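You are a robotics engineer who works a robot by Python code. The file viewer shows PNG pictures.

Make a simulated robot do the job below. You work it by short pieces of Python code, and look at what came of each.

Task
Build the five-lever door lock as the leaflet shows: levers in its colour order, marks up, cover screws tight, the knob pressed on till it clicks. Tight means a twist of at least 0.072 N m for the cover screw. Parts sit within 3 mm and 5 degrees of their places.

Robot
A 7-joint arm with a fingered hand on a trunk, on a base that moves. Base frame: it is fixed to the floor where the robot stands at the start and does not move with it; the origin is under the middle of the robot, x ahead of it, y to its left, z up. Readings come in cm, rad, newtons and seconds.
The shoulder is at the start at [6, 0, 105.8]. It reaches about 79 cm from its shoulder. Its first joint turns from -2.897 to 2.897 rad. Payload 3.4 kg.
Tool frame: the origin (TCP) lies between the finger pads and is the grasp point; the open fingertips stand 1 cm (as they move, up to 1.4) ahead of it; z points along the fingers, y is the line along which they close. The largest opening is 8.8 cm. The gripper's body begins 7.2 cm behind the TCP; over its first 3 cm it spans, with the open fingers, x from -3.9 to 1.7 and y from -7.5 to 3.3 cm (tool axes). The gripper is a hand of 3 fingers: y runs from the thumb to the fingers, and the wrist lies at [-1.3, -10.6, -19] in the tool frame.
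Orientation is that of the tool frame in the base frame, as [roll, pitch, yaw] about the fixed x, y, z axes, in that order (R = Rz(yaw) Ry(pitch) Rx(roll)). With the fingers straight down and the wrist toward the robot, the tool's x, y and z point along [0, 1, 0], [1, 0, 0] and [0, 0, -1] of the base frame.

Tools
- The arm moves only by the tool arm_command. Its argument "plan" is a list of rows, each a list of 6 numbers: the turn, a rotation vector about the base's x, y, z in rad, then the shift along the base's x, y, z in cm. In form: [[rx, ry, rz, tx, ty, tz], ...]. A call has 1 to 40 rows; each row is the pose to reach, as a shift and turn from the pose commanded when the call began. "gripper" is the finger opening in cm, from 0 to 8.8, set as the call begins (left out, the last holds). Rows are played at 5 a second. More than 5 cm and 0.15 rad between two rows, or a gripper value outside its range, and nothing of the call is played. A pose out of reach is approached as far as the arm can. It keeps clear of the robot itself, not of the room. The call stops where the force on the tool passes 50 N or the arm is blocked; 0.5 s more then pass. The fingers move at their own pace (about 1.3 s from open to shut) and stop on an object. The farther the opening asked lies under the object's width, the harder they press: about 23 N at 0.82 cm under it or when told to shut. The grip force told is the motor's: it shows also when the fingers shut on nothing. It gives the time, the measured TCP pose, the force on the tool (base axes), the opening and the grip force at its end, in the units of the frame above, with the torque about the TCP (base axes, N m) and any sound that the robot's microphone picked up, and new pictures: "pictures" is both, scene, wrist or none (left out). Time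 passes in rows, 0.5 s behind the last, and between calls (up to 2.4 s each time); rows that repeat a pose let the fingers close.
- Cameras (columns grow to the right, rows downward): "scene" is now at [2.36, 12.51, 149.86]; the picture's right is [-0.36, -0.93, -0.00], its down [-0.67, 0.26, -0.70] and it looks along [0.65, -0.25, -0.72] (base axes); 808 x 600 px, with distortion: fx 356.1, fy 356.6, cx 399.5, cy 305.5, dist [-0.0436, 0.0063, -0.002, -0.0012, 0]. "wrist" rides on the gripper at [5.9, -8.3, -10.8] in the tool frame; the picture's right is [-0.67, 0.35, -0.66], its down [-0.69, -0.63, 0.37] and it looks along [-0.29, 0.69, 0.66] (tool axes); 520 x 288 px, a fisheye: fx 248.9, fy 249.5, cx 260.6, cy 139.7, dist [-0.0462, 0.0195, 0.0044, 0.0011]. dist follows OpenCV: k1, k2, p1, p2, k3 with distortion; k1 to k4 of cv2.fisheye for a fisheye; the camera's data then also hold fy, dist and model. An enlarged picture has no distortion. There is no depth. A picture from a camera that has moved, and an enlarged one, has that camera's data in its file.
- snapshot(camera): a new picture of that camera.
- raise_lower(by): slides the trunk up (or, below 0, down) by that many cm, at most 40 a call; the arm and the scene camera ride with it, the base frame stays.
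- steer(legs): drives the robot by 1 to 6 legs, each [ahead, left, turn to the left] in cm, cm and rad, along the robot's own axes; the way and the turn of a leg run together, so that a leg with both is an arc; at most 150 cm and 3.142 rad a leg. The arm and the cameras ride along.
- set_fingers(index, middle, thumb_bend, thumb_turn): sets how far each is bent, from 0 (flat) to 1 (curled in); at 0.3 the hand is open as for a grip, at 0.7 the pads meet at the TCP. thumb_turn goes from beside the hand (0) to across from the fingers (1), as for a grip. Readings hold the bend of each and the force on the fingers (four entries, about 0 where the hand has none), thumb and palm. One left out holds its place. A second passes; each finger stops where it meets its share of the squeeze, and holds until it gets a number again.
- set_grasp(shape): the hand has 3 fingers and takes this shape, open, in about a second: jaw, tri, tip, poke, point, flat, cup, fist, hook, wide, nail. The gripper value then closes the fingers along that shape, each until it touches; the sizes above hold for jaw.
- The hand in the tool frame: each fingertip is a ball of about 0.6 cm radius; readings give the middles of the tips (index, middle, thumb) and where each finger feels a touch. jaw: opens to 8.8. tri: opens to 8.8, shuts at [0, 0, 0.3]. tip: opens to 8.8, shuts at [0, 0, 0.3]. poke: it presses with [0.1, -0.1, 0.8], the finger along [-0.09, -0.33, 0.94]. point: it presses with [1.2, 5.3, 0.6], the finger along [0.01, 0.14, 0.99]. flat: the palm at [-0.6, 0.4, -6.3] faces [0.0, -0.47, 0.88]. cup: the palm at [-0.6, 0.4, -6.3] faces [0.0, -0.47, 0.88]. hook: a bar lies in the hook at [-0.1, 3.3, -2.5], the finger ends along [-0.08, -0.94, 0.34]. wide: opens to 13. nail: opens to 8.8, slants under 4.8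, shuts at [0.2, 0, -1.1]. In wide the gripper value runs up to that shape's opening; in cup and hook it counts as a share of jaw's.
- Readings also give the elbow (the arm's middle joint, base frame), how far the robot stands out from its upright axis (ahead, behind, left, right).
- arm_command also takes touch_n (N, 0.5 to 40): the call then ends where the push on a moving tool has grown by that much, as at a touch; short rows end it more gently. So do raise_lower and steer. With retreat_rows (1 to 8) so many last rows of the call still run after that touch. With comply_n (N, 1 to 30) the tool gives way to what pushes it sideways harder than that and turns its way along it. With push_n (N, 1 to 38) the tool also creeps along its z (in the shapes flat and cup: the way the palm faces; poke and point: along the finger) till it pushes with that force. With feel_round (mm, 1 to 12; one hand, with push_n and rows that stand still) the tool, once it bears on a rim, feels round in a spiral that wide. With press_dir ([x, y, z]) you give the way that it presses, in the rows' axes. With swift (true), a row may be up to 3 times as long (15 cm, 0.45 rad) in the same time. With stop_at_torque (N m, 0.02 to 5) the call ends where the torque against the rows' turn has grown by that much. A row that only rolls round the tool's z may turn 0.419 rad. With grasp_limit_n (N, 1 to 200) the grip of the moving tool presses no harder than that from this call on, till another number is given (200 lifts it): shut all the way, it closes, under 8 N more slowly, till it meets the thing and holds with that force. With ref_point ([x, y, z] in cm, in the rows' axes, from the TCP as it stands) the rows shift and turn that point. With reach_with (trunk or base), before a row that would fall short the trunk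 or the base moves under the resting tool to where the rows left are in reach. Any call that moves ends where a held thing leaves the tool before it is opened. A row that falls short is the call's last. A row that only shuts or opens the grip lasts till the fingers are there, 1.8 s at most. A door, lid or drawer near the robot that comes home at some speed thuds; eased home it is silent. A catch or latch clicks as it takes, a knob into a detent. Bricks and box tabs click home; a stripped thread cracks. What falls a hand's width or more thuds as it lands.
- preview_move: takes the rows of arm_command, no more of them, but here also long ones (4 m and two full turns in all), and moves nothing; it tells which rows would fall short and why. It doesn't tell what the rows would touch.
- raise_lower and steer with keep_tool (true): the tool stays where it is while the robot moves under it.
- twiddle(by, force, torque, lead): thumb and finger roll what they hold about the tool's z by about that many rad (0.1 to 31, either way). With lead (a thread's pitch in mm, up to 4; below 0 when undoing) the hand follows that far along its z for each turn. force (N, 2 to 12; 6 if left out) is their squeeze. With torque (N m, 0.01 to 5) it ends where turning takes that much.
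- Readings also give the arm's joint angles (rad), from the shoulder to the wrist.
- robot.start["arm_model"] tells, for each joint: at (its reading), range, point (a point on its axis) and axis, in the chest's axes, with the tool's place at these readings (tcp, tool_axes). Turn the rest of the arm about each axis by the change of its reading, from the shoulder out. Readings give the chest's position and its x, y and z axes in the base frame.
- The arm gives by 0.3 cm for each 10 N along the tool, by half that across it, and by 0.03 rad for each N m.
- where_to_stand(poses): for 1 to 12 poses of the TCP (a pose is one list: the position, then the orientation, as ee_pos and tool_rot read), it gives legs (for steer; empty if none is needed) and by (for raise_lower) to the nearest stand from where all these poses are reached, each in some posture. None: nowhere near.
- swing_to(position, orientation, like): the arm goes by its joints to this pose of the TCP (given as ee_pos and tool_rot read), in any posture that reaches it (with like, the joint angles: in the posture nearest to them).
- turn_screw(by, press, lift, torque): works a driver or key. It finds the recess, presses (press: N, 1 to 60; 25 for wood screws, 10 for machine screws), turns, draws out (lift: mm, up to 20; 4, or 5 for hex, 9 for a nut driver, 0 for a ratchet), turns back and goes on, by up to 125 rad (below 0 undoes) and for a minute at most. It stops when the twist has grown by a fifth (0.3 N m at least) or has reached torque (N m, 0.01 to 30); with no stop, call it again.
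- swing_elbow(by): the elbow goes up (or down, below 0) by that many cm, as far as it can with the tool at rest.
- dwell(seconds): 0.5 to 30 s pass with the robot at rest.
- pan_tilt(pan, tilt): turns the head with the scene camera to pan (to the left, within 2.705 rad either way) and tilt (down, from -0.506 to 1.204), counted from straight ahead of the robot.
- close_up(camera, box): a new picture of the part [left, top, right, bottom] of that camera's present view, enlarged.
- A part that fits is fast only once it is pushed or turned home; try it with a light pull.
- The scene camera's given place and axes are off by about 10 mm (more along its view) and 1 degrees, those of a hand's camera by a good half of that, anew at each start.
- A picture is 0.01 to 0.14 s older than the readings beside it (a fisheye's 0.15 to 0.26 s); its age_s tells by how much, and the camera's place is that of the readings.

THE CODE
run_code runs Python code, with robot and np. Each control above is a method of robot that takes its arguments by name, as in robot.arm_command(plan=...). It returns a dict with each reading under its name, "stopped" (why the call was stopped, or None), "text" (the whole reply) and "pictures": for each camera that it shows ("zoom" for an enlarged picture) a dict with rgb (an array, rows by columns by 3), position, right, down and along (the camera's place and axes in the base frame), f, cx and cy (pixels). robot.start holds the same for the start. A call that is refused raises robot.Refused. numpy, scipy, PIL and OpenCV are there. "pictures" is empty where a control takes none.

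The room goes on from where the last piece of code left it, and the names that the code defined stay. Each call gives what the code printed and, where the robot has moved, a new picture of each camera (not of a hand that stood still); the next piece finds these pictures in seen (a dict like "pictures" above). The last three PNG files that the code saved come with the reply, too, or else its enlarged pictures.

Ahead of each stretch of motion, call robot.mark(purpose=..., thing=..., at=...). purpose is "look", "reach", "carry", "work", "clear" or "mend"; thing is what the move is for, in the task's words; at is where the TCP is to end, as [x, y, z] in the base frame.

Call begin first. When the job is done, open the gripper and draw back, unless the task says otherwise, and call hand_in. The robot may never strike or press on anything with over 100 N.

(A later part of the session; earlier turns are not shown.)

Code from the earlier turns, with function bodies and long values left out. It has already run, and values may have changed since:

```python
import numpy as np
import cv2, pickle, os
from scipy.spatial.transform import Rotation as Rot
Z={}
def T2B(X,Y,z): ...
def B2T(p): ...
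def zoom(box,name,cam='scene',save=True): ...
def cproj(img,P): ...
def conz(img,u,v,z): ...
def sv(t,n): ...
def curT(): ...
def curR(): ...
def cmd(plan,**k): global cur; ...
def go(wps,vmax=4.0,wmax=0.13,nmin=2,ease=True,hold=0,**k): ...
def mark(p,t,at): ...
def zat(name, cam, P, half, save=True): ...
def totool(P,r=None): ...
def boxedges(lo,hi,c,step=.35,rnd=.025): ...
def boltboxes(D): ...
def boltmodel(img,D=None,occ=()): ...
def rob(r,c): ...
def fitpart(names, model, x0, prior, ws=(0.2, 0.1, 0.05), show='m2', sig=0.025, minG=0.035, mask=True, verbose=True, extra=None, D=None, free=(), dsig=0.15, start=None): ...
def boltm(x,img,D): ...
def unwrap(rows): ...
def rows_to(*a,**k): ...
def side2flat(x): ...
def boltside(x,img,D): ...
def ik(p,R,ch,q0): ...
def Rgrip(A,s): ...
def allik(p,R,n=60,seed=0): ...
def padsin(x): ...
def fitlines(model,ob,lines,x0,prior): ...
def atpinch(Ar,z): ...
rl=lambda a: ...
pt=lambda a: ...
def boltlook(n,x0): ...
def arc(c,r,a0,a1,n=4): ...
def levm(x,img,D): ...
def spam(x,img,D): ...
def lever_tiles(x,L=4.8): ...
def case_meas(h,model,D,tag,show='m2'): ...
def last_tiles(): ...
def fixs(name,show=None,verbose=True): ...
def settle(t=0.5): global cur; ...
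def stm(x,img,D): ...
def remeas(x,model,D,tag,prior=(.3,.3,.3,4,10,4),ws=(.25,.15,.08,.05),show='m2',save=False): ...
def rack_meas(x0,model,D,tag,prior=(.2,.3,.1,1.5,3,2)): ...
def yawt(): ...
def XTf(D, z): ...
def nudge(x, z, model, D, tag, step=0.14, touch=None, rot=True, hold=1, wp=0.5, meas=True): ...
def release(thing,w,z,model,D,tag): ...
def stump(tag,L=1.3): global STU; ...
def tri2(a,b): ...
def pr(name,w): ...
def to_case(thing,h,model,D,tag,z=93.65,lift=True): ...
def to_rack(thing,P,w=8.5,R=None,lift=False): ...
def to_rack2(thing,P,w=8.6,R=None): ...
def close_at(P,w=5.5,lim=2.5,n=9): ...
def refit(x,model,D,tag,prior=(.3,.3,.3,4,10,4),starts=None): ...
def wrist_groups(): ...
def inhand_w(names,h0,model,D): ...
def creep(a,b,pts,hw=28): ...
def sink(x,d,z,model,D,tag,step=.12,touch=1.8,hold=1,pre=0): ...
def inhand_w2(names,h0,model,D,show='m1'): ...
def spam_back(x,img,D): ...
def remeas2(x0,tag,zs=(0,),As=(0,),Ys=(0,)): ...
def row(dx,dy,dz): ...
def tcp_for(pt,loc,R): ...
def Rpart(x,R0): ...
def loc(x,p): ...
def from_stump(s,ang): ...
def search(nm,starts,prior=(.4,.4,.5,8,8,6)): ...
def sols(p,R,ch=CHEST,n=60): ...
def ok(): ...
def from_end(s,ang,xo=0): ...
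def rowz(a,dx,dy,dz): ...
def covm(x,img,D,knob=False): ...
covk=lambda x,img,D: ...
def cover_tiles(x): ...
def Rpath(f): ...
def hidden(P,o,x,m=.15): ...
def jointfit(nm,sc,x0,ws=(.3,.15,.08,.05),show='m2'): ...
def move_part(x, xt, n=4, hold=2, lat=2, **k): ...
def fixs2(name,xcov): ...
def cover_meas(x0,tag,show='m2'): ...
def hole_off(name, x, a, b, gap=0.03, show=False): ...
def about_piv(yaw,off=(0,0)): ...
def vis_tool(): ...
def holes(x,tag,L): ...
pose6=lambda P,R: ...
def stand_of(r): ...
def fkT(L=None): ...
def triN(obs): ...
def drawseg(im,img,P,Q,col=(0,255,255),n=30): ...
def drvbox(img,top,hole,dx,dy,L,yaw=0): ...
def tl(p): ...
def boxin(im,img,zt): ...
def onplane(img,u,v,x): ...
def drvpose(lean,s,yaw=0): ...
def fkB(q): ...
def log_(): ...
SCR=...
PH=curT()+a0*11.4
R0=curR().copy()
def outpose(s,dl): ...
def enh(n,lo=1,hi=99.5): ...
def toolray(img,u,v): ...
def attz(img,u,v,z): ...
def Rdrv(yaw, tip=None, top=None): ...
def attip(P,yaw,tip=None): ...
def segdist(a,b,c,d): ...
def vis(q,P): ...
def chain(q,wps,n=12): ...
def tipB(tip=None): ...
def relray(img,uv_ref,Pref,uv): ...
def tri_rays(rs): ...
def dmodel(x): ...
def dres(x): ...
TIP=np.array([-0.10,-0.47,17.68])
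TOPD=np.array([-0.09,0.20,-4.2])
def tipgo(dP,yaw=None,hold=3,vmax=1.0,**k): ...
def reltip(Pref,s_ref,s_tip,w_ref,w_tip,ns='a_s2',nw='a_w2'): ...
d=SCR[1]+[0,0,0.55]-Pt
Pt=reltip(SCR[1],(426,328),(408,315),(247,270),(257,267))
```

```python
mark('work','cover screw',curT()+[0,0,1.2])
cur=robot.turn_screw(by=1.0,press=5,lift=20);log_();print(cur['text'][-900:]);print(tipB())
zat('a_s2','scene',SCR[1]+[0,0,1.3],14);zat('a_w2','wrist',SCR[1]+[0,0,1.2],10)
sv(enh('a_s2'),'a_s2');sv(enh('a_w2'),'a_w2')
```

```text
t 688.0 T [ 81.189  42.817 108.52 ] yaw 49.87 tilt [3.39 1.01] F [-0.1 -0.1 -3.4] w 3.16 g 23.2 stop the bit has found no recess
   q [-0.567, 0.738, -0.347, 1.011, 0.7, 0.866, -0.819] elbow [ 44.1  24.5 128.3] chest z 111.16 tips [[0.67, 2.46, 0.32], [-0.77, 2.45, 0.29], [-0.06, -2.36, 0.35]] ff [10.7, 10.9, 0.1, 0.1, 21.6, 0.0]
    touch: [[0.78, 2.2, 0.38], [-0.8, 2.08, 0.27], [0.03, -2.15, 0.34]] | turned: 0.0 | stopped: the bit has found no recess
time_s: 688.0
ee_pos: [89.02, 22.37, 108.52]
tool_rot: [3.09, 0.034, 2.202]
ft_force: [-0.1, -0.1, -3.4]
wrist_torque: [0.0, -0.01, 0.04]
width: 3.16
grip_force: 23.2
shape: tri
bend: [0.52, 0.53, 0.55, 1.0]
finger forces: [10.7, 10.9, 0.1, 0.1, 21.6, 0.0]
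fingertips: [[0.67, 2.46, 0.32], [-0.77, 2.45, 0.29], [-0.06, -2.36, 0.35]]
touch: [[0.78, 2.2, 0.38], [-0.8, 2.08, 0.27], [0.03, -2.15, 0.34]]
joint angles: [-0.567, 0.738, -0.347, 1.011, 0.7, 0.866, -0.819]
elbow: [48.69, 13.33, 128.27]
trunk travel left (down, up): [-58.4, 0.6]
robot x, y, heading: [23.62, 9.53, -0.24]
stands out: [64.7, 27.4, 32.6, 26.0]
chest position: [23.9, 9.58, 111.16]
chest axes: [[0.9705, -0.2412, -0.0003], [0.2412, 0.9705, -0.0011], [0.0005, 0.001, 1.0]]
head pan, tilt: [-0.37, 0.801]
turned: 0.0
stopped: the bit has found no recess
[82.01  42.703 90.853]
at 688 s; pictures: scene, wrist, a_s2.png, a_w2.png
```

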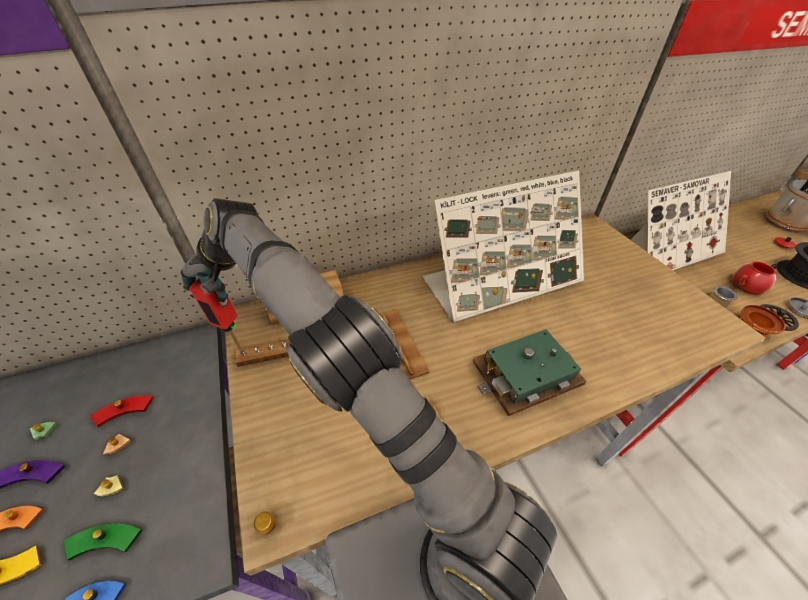

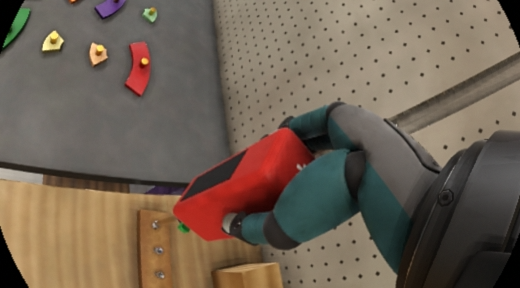

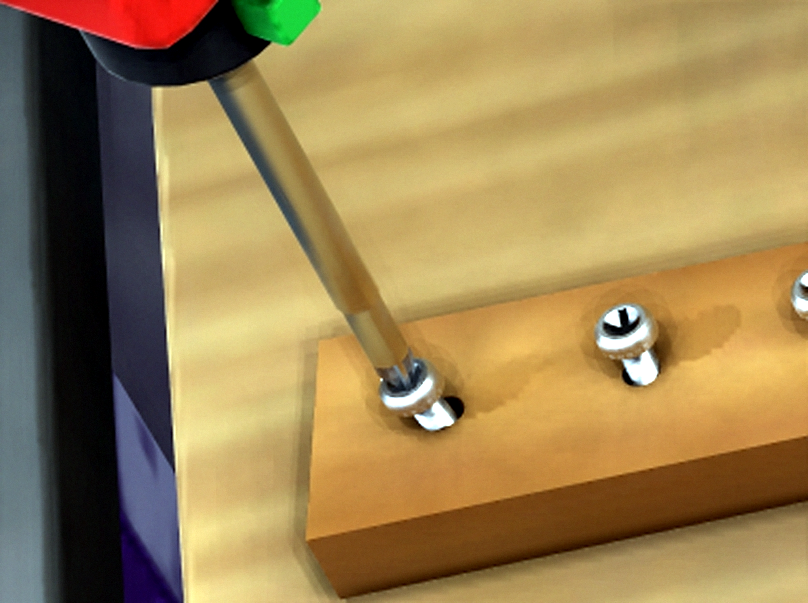

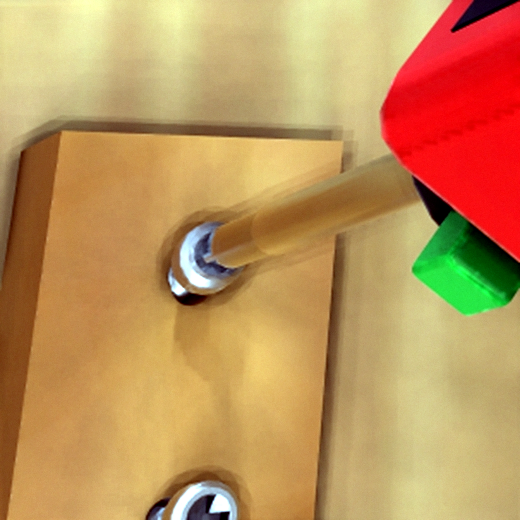

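```python
zat('b_s','scene',SCR[1]+[0,0,0],10);zat('b_w','wrist',SCR[1]+[0,0,0],10)
a=Z['b_s']['rgb'];print(a.shape,Z['b_s']['f'])
def crop(n,P,h=70,s=4):
    u=cproj(n,T2B(*P))[0];a=enh(n);M=np.array([[s,0,s*(h-u[0])],[0,s,s*(h-u[1])]],float);return cv2.warpAffine(a,M,(2*h*s,2*h*s),flags=cv2.INTER_CUBIC)
sv(np.hstack([crop('b_s',SCR[1]+[0,0,-0.2]),crop('b_w',SCR[1]+[0,0,-0.2])]),'b')
zat('b_blk','scene',(81.6,38,90.5),45)
```

```text
(603, 808, 3) 5149.5
at 688 s; pictures: b_w.png, b.png, b_blk.png
```

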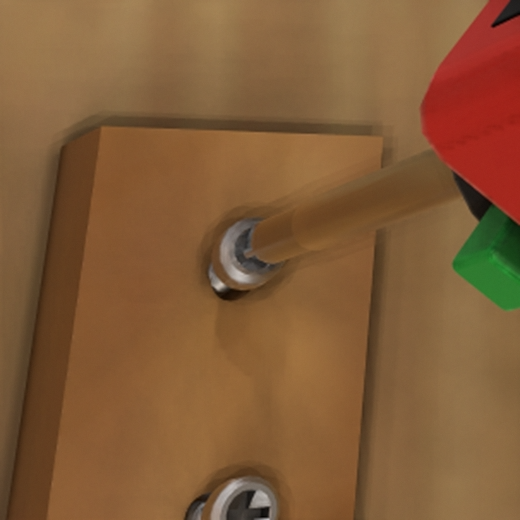

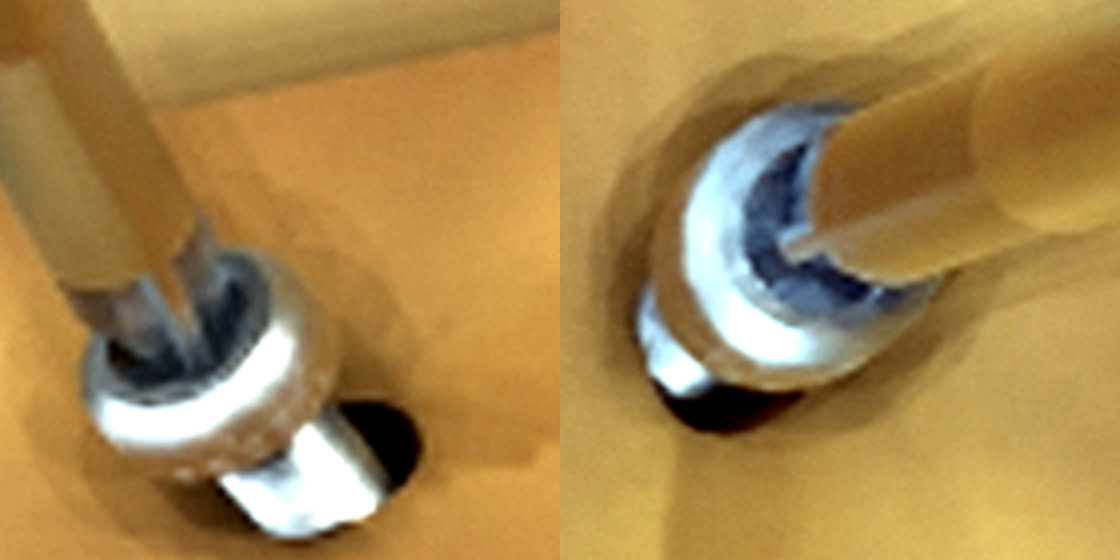

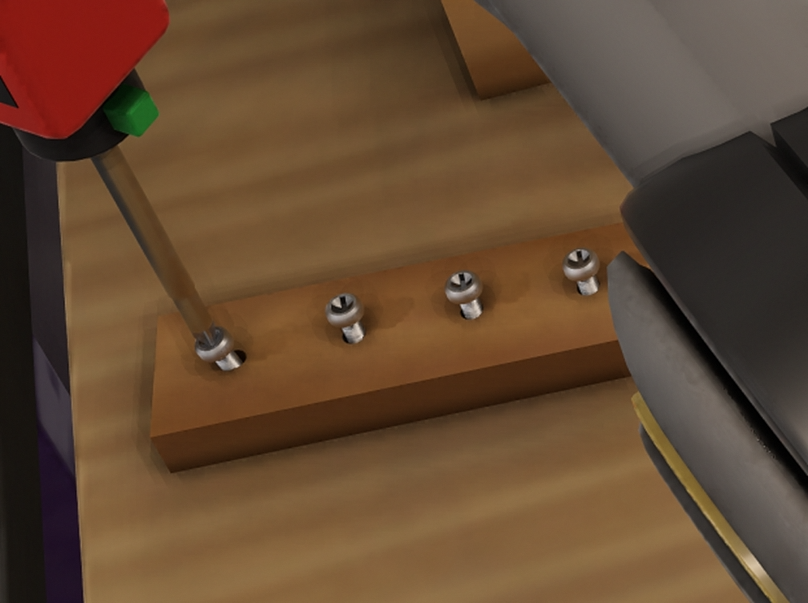

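```python
def uncrop(n,P,u,v,h=70,s=4):
    c=cproj(n,T2B(*P))[0];return (n,c[0]+u/s-h,c[1]+v/s-h)
Pc=SCR[1]+[0,0,-0.2]
print('head',tri2(uncrop('b_s',Pc,177,325),uncrop('b_w',Pc,845-560,232)))
print('head on z',B2T(conz(*uncrop('b_s',Pc,177,325),90.8)),B2T(conz(*uncrop('b_w',Pc,845-560,232),90.8)))
print('shoulder of bit (scene)',B2T(conz(*uncrop('b_s',Pc,135,250),91.1)))
print('corner now',B2T(conz('b_blk',151,436,89.6)),'before',B2T(conz('s3_scr',149,432,89.6)))
print('corner wrist',B2T(conz('b_w',100,126,89.6)),B2T(conz('b_w',383,138,89.6)),'scene',B2T(conz('b_blk',158,314,89.6)),tri2(('b_blk',151,436),('b_w',100,126)),tri2(('b_blk',158,314),('b_w',383,138)))
print(tipB(),np.degrees(B2T(curR()@((TIP-TOPD)/np.linalg.norm(TIP-TOPD)))[:2]))
```

```text
head (array([82.11, 42.83, 90.59]), np.float64(0.25590755218200545))
head on z [81.879 42.9   90.8  ] [82.065 42.689 90.8  ]
shoulder of bit (scene) [82.048 42.951 91.1  ]
corner now [80.272 44.81  89.6  ] before [80.397 44.8   89.6  ]
corner wrist [80.389 44.678 89.6  ] [84.392 44.2   89.6  ] scene [84.281 44.381 89.6  ] (array([80.431, 44.78 , 89.428]), np.float64(0.15381926018068603)) (array([84.426, 44.316, 89.472]), np.float64(0.20398126001234074))
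[82.01  42.703 90.853] [ 2.284 -0.353]
at 688 s; pictures: none, as the robot has not moved
```

```python
def tiprows(dP,Rn=None,n=3,hold=3,tip=None):
    # rows that shift the driver's tip by dP (bench) and turn the hand to Rn about that tip
    t=curR()@(TIP if tip is None else tip);rv=np.zeros(3) if Rn is None else Rot.from_matrix(Rn@curR().T).as_rotvec();out=[]
    for s in np.linspace(0,1,n+1)[1:]:
        out.append([float(v) for v in np.r_[rv*s,T2B(*dP)*s+t-Rot.from_rotvec(rv*s).as_matrix()@t]])
    return out+[out[-1]]*hold
mark('mend','cover screw',curT()+[0.8,-0.35,0])
cmd(tiprows((0.08,-0.25,0.0),Rdrv(50),n=3,hold=4));ok()
def look(P,n='b',h=70):
    zat(n+'_s','scene',P,10,save=False);zat(n+'_w','wrist',P,10,save=False)
    sv(np.hstack([crop(n+'_s',P,h,int(280/h)),crop(n+'_w',P,h,int(280/h))]),n)
look(Pc);print(tipB())
```

```text
t 689.5 T [ 81.958  42.407 108.49 ] yaw 49.92 tilt [1.1  1.22] F [-0.3  0.7 -3. ] w 3.16 g 22.8 stop None
   q [-0.524, 0.815, -0.344, 0.876, 0.705, 0.958, -0.778] elbow [ 45.7  24.3 126.6] chest z 111.16 tips [[0.67, 2.46, 0.32], [-0.77, 2.45, 0.29], [-0.06, -2.36, 0.35]] ff [10.7, 10.8, 0.1, 0.0, 21.5, 0.0]
    mean force: [-0.09, -0.3, -3.19] | touch: [[0.67, 2.21, 0.38], [-0.82, 2.09, 0.26], [-0.08, -2.25, 0.33]] | joints allow a turn about the tool's z of: [1.396, -0.349]
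[82.071 42.359 90.804]
at 690 s; pictures: scene, wrist, b.png
```

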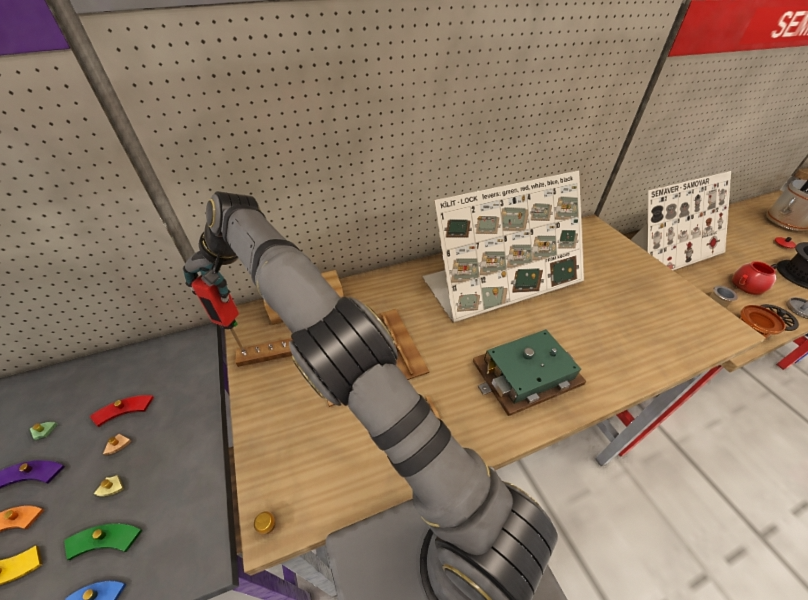

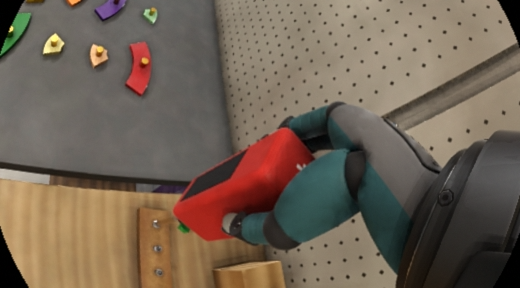

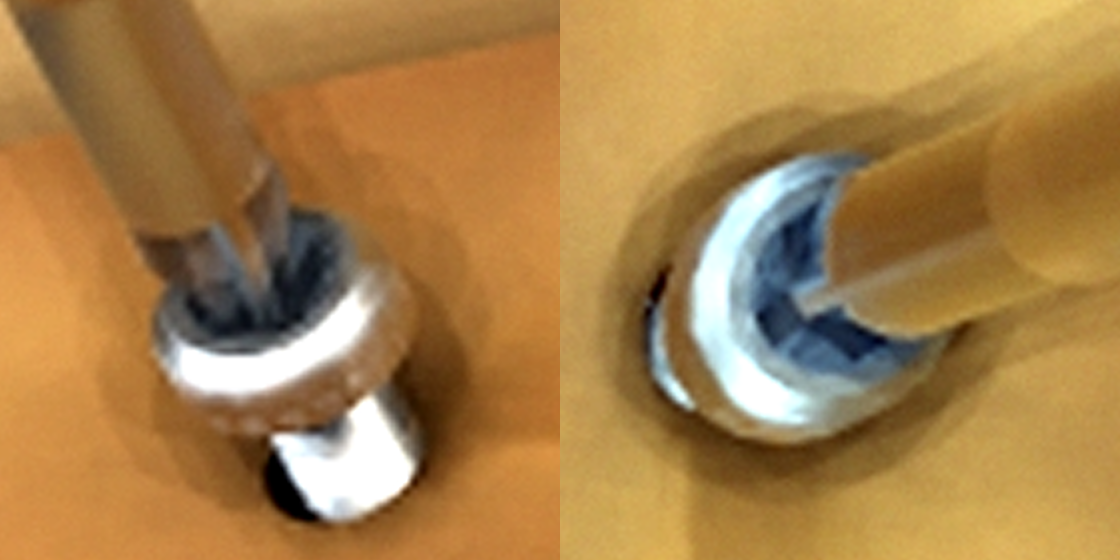

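```python
mark('work','cover screw',curT()+[0,0,-0.3])
cmd([[0.]*6]*6,push_n=3.5);look(Pc);print(tipB(),fkT())
```

```text
t 690.9 T [ 82.018  42.628 108.35 ] yaw 49.92 tilt [1.17 1.3 ] F [0.1 0.1 2.5] w 3.16 g 23.2 stop None
   q [-0.524, 0.817, -0.34, 0.88, 0.707, 0.951, -0.782] elbow [ 45.8  24.3 126.4] chest z 111.17 tips [[0.67, 2.46, 0.32], [-0.77, 2.45, 0.29], [-0.06, -2.36, 0.35]] ff [10.7, 11.0, 0.1, 0.0, 21.8, 0.0]
    mean force: [0.0, 0.11, -0.34] | touch: [[0.76, 2.16, 0.39], [-0.83, 2.11, 0.28], [-0.02, -2.06, 0.29]] | joints allow a turn about the tool's z of: [1.396, -0.349]
[82.153 42.606 90.664] [ 81.939  42.35  108.318]
at 691 s; pictures: scene, wrist, b.png
```

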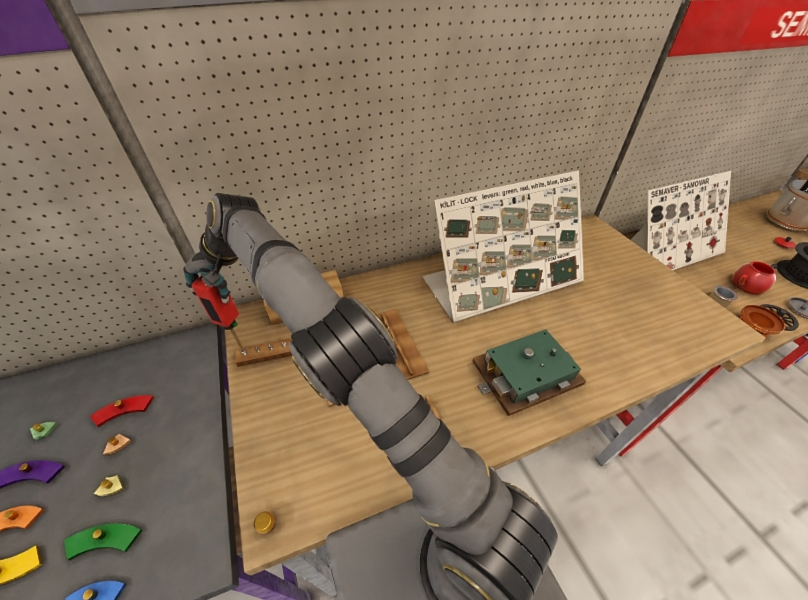

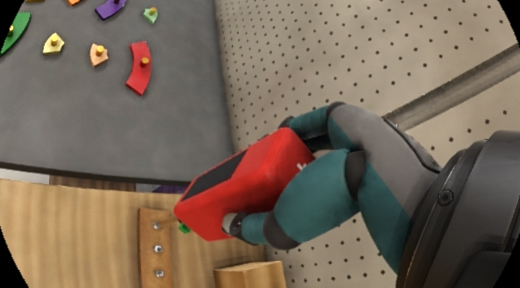

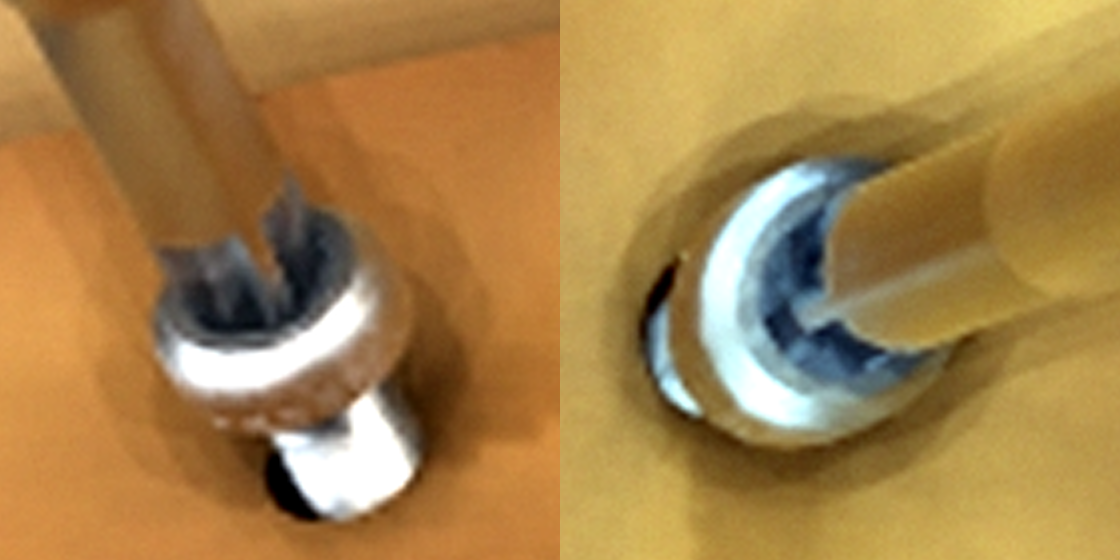

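```python
mark('carry','cover screw',curT()+[0,0,2.8])
cmd([row(0,0,z) for z in (0.2,0.5,0.8,0.95,0.95,0.95)]);look(Pc+[0,0,0.4],h=90);print(tipB(),fkT())
```

```text
t 692.4 T [ 82.128  42.428 109.08 ] yaw 49.92 tilt [1.1  1.22] F [ 0.8 -0.7 -4. ] w 3.16 g 23.2 stop None
   q [-0.52, 0.82, -0.344, 0.848, 0.698, 0.976, -0.764] elbow [ 46.   24.4 126.5] chest z 111.16 tips [[0.67, 2.46, 0.32], [-0.77, 2.45, 0.29], [-0.06, -2.36, 0.35]] ff [10.7, 10.8, 0.0, 0.0, 21.5, 0.0]
    mean force: [0.1, 0.57, -2.75] | touch: [[0.64, 2.22, 0.34], [-0.84, 2.04, 0.3], [-0.02, -2.1, 0.27]] | joints allow a turn about the tool's z of: [1.396, -0.349]
[82.241 42.38  91.394] [ 82.008  42.271 109.142]
at 692 s; pictures: scene, wrist, b.png
```

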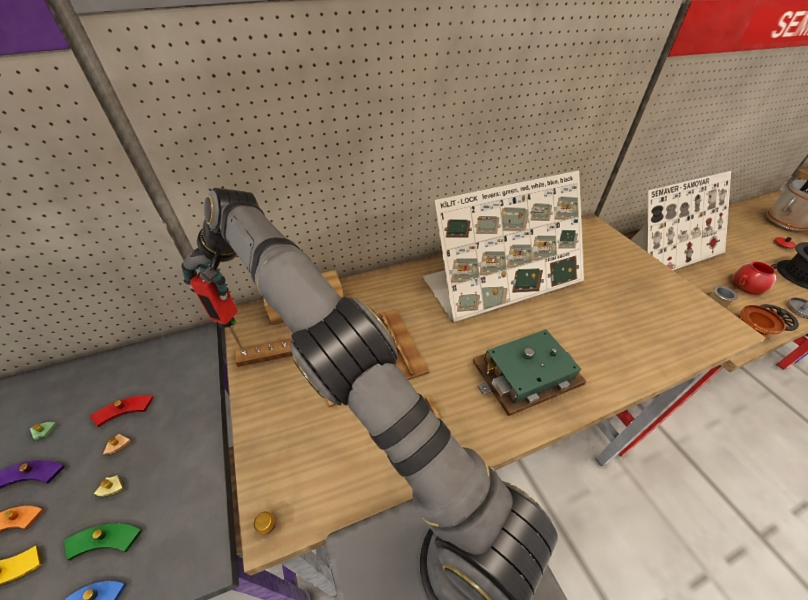

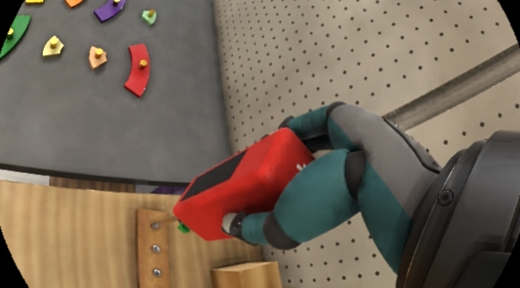

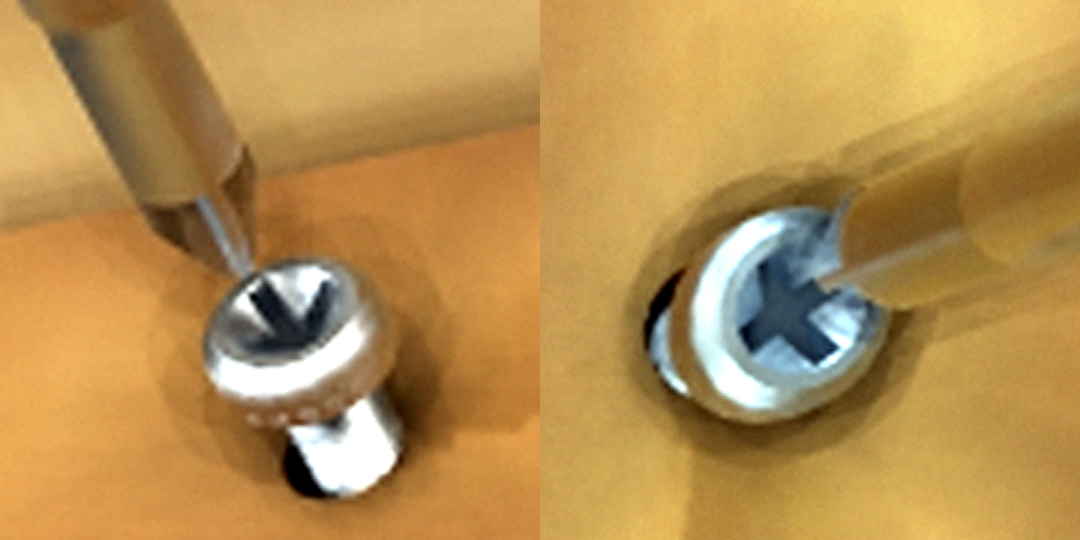

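```python
zoom([445,270,520,326],'lfA');zoom([505,252,585,312],'lfB')
print([k for k in Z if k.startswith('lf')])
```

```text
['lf3', 'lf4', 'lf5', 'lfA', 'lfB']
at 692 s; pictures: lfA.png, lfB.png
```

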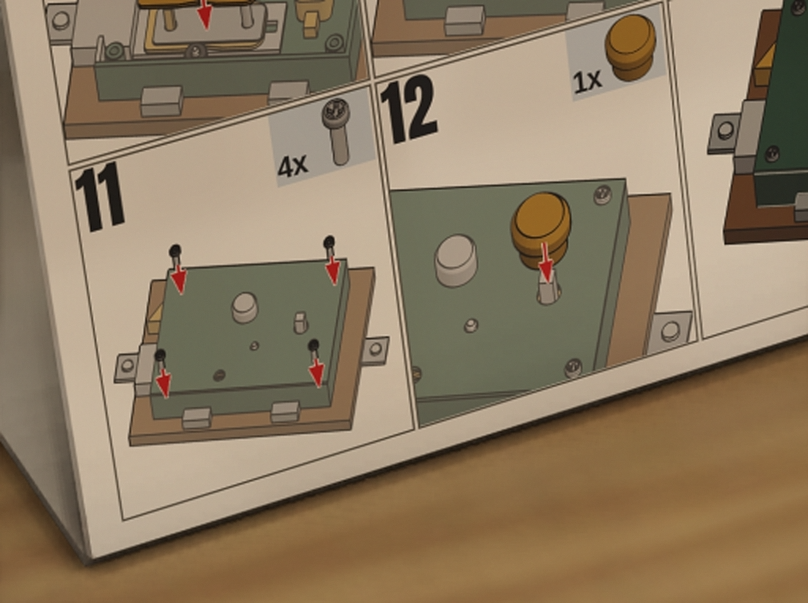

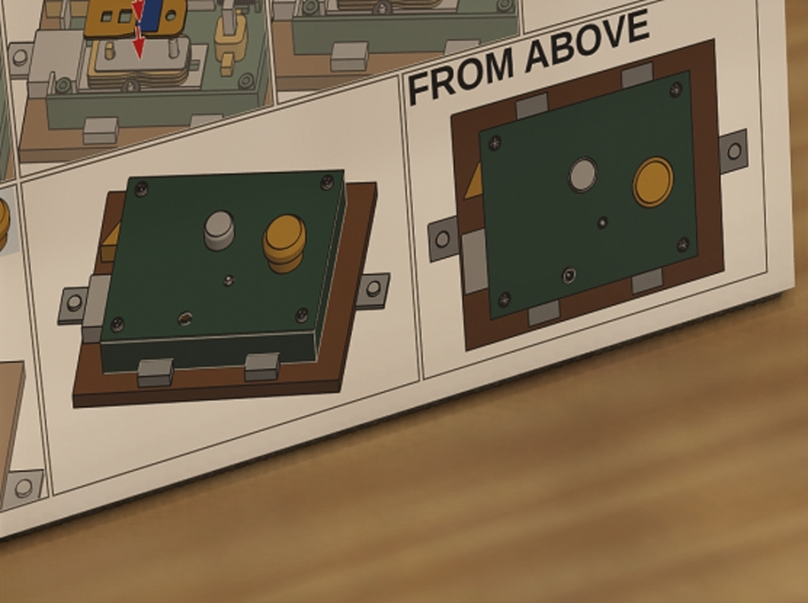

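```python
P_=Pc+[0,0,0.4];U=lambda n,u,v:uncrop(n,P_,u,v,90,3)[1:]
Pt=reltip(SCR[1],U('b_s',290,312),U('b_s',240,272),U('b_w',800-540,303),U('b_w',842-540,262),'b_s','b_w')
for n,uv in (('b_s',(290,312)),('b_w',(260,303))): print(n,B2T(conz(n,*U(n,*uv),90.8)))
print(B2T(conz('b_s',*U('b_s',333,455),89.5)))
```

```text
rel [0.067 0.135 0.333] [0.008, 0.008] tool [ 0.04 -0.35 17.93] reading tip [ 0.121 -0.17   0.574]
b_s [81.996 42.527 90.8  ]
b_w [82.152 42.431 90.8  ]
[82.11  42.699 89.5  ]
at 692 s; pictures: none, as the robot has not moved
```

```python
mark('mend','cover screw',curT()+[0,0,-0.9])
cmd([row(-0.03,-0.03,z) for z in (-0.3,-0.55)]+[row(-0.03,-0.03,-0.55)]*9,push_n=9);look(Pc);print(tipB(),fkT());print(cur['text'][-400:])
```

```text
t 694.9 T [ 81.912  42.427 108.38 ] yaw 49.98 tilt [1.4  1.49] F [-0.2 -0.3  6. ] w 3.16 g 22.7 stop None
   q [-0.522, 0.81, -0.332, 0.894, 0.703, 0.939, -0.789] elbow [ 45.7  24.  127. ] chest z 111.03 tips [[0.67, 2.46, 0.32], [-0.79, 2.46, 0.29], [-0.06, -2.36, 0.35]] ff [10.9, 11.9, 0.0, 0.0, 22.7, 0.0]
    mean force: [-0.14, -0.05, 6.69] | touch: [[0.72, 2.25, 0.41], [-0.87, 2.06, 0.38], [0.0, -2.1, 0.31]] | joints allow a turn about the tool's z of: [1.396, -0.349]
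[82.118 42.462 90.695] [ 81.945  42.297 108.239]
, 0.894, 0.703, 0.939, -0.789]
elbow: [50.07, 12.5, 126.97]
joints allow a turn about the tool's z of: [1.396, -0.349]
trunk travel left (down, up): [-58.4, 0.6]
robot x, y, heading: [23.62, 9.53, -0.24]
stands out: [65.5, 27.4, 32.3, 26.0]
chest position: [23.87, 9.51, 111.03]
chest axes: [[0.9705, -0.2412, 0.0006], [0.2412, 0.9705, -0.0007], [-0.0004, 0.0008, 1.0]]
head pan, tilt: [-0.37, 0.801]
at 695 s; pictures: scene, wrist, b.png
```

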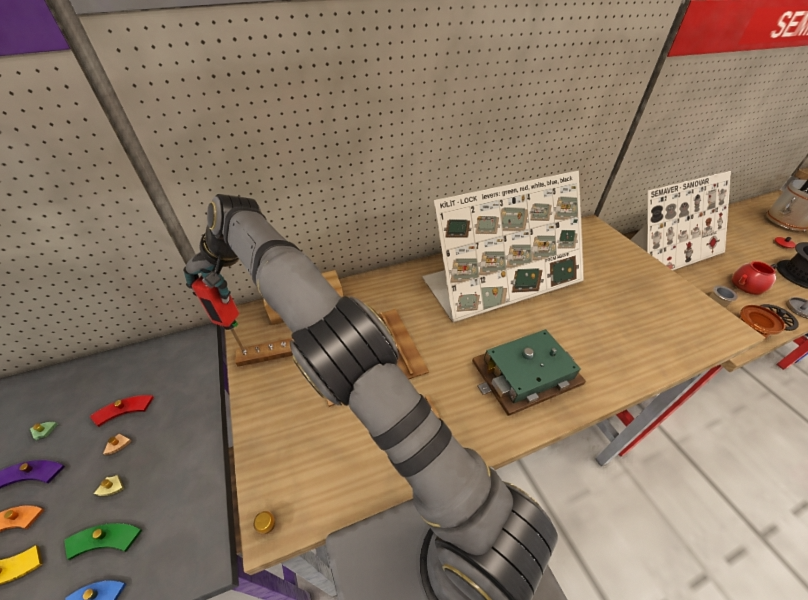

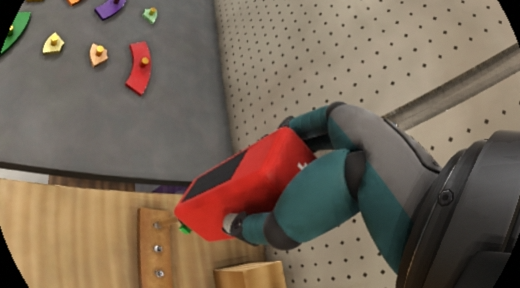

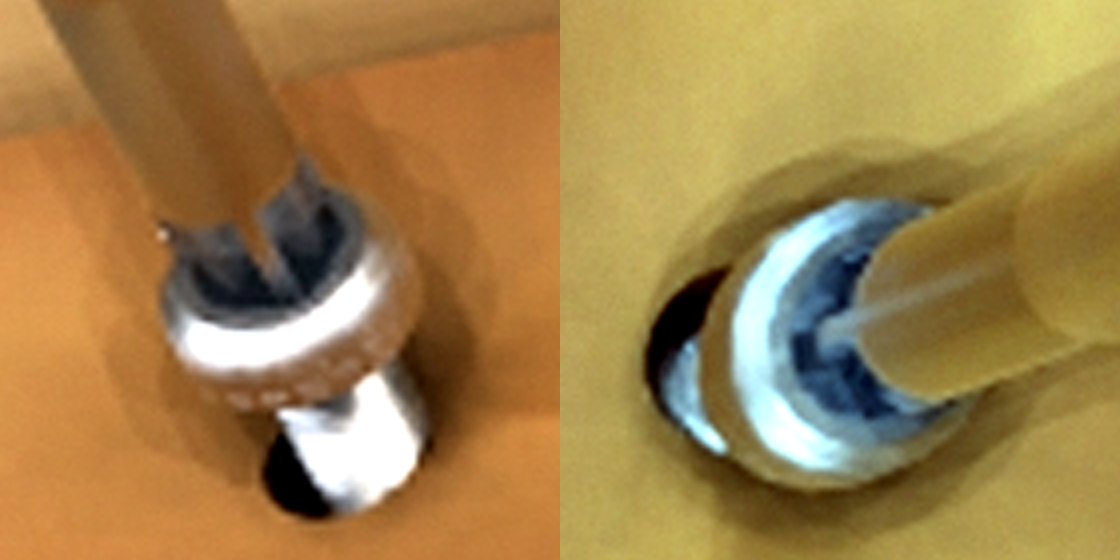

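```python
r=robot.snapshot(camera='wrist');print(r['text'][:200])
look(Pc,'b1');settle(0.5);look(Pc,'b2');print(cur['wrist_torque'])
```

```text
taken
t 699.5 T [ 81.944  42.424 108.36 ] yaw 49.92 tilt [1.33 1.32] F [-0.9 -0.3  6. ] w 3.23 g 22.8 stop None
   q [-0.52, 0.812, -0.332, 0.892, 0.703, 0.941, -0.787] elbow [ 45.8  24.3 126.6] chest z 111.03 tips [[0.68, 2.39, 0.26], [-0.85, 2.44, 0.27], [-0.15, -2.4, 0.31]] ff [11.4, 12.2, 0.1, 0.1, 23.6, 0.0]
    mean force: [0.07, 0.12, 4.99] | touch: [[0.7, 2.16, 0.25], [-0.79, 2.09, 0.31], [-0.12, -2.04, 0.29]]
[-0.04, -0.03, 0.01]
at 700 s; pictures: scene, wrist, b1.png, b2.png
```

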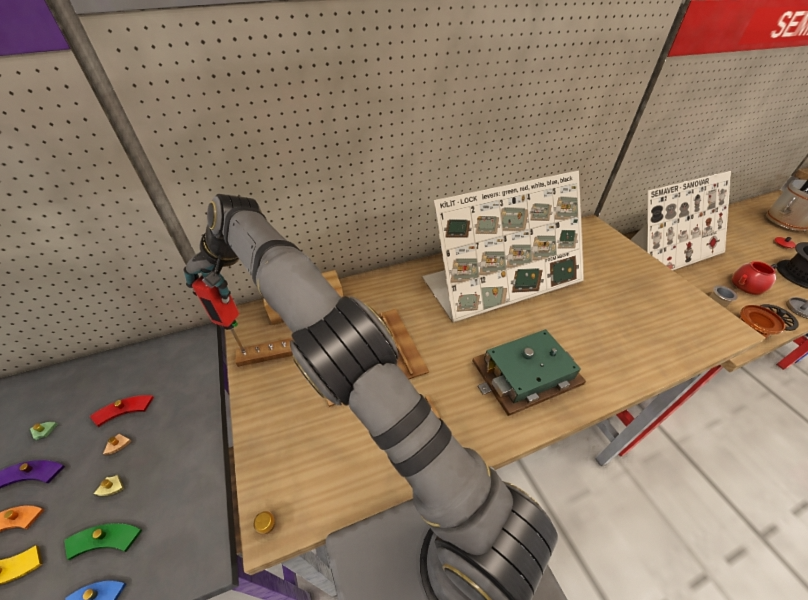

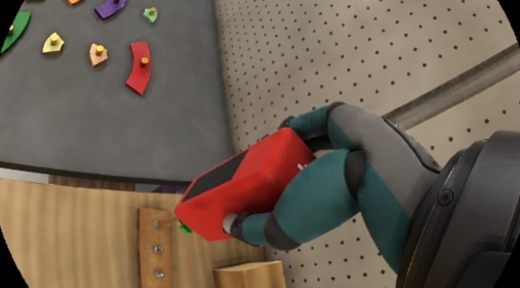

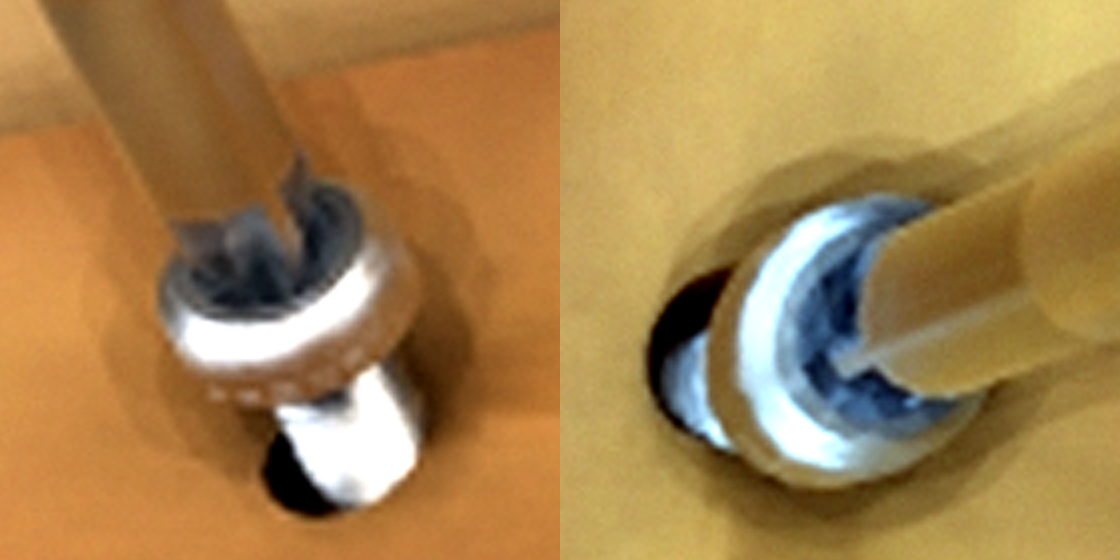

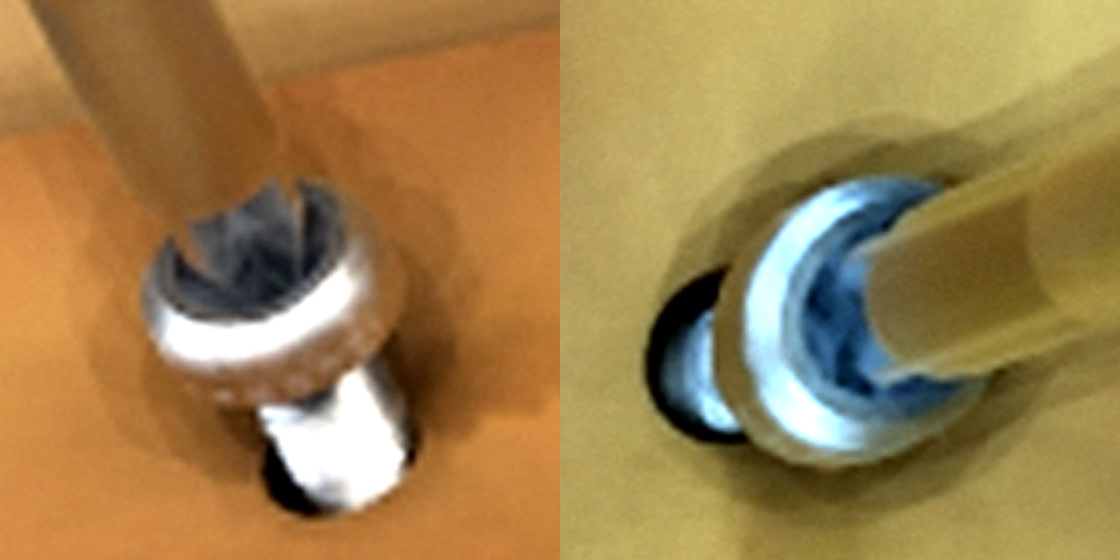

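```python
cmd([row(-0.05,0,z) for z in (0.15,0.3,0.5,0.8,1.1,1.1,1.1)]);look(Pc+[0,0,0.4],h=90);print(tipB(),fkT())
```

```text
t 704.0 T [ 81.934  42.463 108.67 ] yaw 49.87 tilt [0.98 1.25] F [ 0.5  0.3 -2.9] w 3.27 g 23.3 stop None
   q [-0.52, 0.81, -0.335, 0.871, 0.693, 0.962, -0.77] elbow [ 45.7  24.3 126.8] chest z 111.09 tips [[0.68, 2.39, 0.26], [-0.85, 2.44, 0.27], [0.13, -2.4, 0.19]] ff [11.2, 10.7, 0.0, 0.1, 21.7, 0.0]
    mean force: [-0.05, 0.07, -3.17] | touch: [[0.68, 2.12, 0.25], [-0.78, 2.06, 0.3], [-0.08, -2.11, 0.18]] | joints allow a turn about the tool's z of: [1.396, -0.349]
[82.009 42.424 90.984] [ 81.889  42.236 108.91 ]
at 705 s; pictures: scene, wrist, b.png
```

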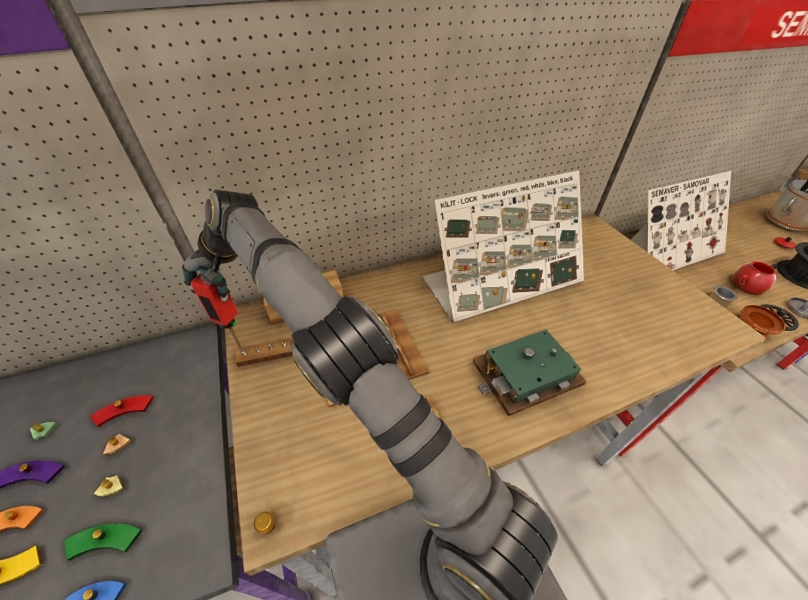

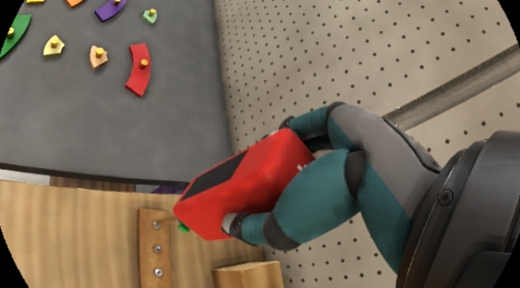

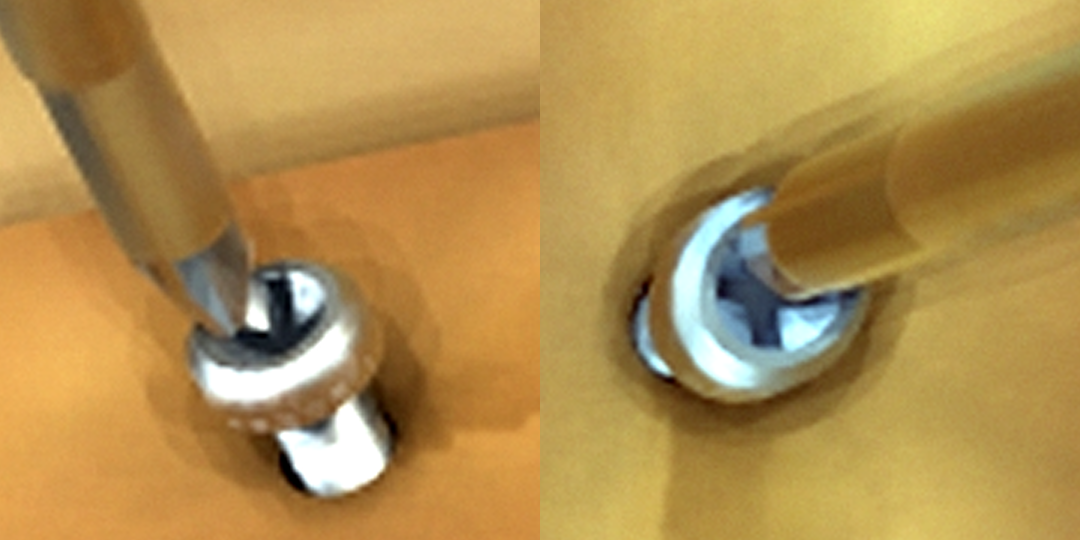

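```python
TIP=np.array([0.0,-0.5,17.75])
def outpose(s,dl=None):
    dl=0.6*s+0.015*s*s if dl is None else dl
    R=R0@Rot.from_euler('x',-dl,degrees=True).as_matrix();return PH-B2T(R[:,2])*(11.4+s),R
wp=[attip(tipB()+[0,-0.3,1.8],49),attip((83.2,34,95.6),33),attip((87.5,23.5,97.2),8),outpose(7.8)]
pr('back',wp);print(B2T(R0[:,2]),PH)
mark('carry','electric screwdriver',wp[-1][0])
go(wp,vmax=3.0,hold=4);ok()
zoom([130,190,190,250],'w_tip6','wrist');sv(enh('w_tip6'),'w_tip6');print(tipB())
```

```text
back every row is in reach
[ 0.042 -0.005 -0.999] [93.912 21.733 95.   ]
t 707.6 T [ 91.277  21.829 114.35 ] yaw 0.42 tilt [ 8.03 -0.11] F [-0.   0.6 -3. ] w 3.27 g 23.2 stop None
   q [-0.387, 0.829, -0.649, 0.787, 0.524, 0.845, -0.089] elbow [ 47.1  20.6 126.6] chest z 111.09 tips [[0.68, 2.39, 0.26], [-0.85, 2.44, 0.27], [-0.01, -2.36, 0.27]] ff [10.9, 10.5, 0.0, 0.0, 21.8, 0.1]
    mean force: [0.32, -0.12, -3.13] | touch: [[0.76, 2.07, 0.33], [-0.84, 2.05, 0.35], [-0.04, -2.11, 0.25]] | joints allow a turn about the tool's z of: [0.524, -0.524]
[93.27  21.791 96.705]
at 708 s; pictures: scene, wrist, w_tip6.png
```

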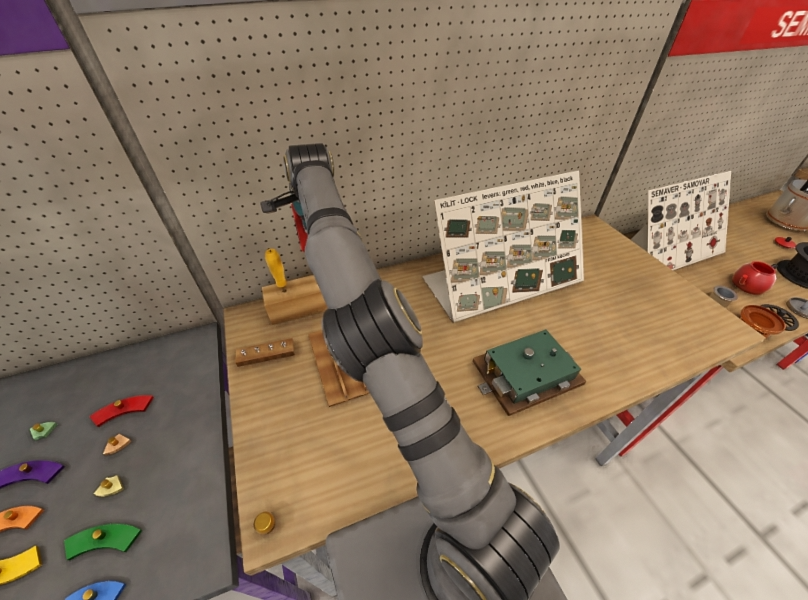

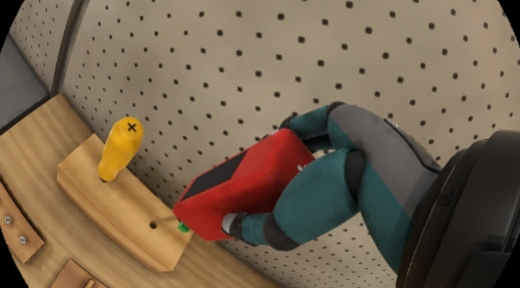

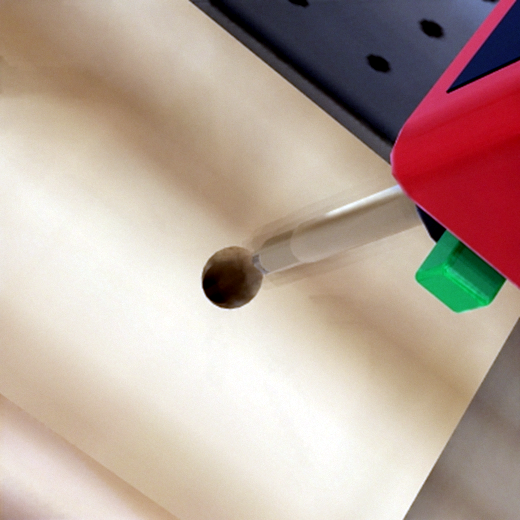

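```python
tp=attz('w_tip6',255,263,17.75);hl=totool(conz('w_tip6',232,277,94.98));print(tp,hl, 'axis at hole',tp+(tp-TOPD)/(tp-TOPD)[2]*(hl[2]-tp[2]), B2T(conz('w_tip6',232,277,94.98)))
```

```text
[ 0.171 -0.57  17.75 ] [-0.002 -0.507 19.491] axis at hole [ 0.192 -0.631 19.491] [93.506 21.785 94.98 ]
at 708 s; pictures: none, as the robot has not moved
```

```python
def relrows(base,wps): return [[float(x) for x in np.r_[Rot.from_matrix(R@base[1].T).as_rotvec(),T2B(*(np.array(p)-base[0]))]] for p,R in wps]
off=np.array([0.1,-0.15,0])
w=[(outpose(s)[0]+off,outpose(s)[1]) for s in (7.2,6.4,5.6,4.8,4.0,3.2,2.4,1.6,0.9,0.4,0.0,-0.25,-0.5)]
print(robot.preview_move(plan=relrows(outpose(7.8),w))['text'][:200])
mark('carry','electric screwdriver',w[-3][0])
cmd(relrows(outpose(7.8),w),touch_n=2.5);print(tipB())
```

```text
every row is in reach
fingertips at the last pose, as now bent (base frame): [[98.6, -1.1, 105.9], [98.3, -2.5, 105.9], [93.8, -0.6, 105.8]]
t 712.0 T [ 93.597  21.602 106.39 ] yaw 0.25 tilt [ 2.38 -0.45] F [ 0.3 -0.7 -1.9] w 3.17 g 23.8 stop stopped in row 13: the force on the tool changed by as much as was asked; the commanded pose now lies on the row's line, as far along as the tool got
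   q [-0.241, 1.127, -0.599, 0.435, 0.538, 0.958, -0.012] elbow [ 51.1  19.  119.4] chest z 111.09 tips [[0.82, 2.4, 0.22], [-0.85, 2.44, 0.27], [0.11, -2.33, 0.22]] ff [10.6, 10.1, 0.0, 0.1, 21.1, 0.0]
    touch: [[0.81, 2.14, 0.38], [-0.84, 2.06, 0.23], [0.17, -2.05, 0.33]] | joints allow a turn about the tool's z of: [0.175, -0.175] | stopped in row 13: the force on the tool changed by as much as was asked; the commanded pose now lies on the row's line, as far along as the tool got
[93.836 21.461 88.635]
at 712 s; pictures: scene, wrist
```

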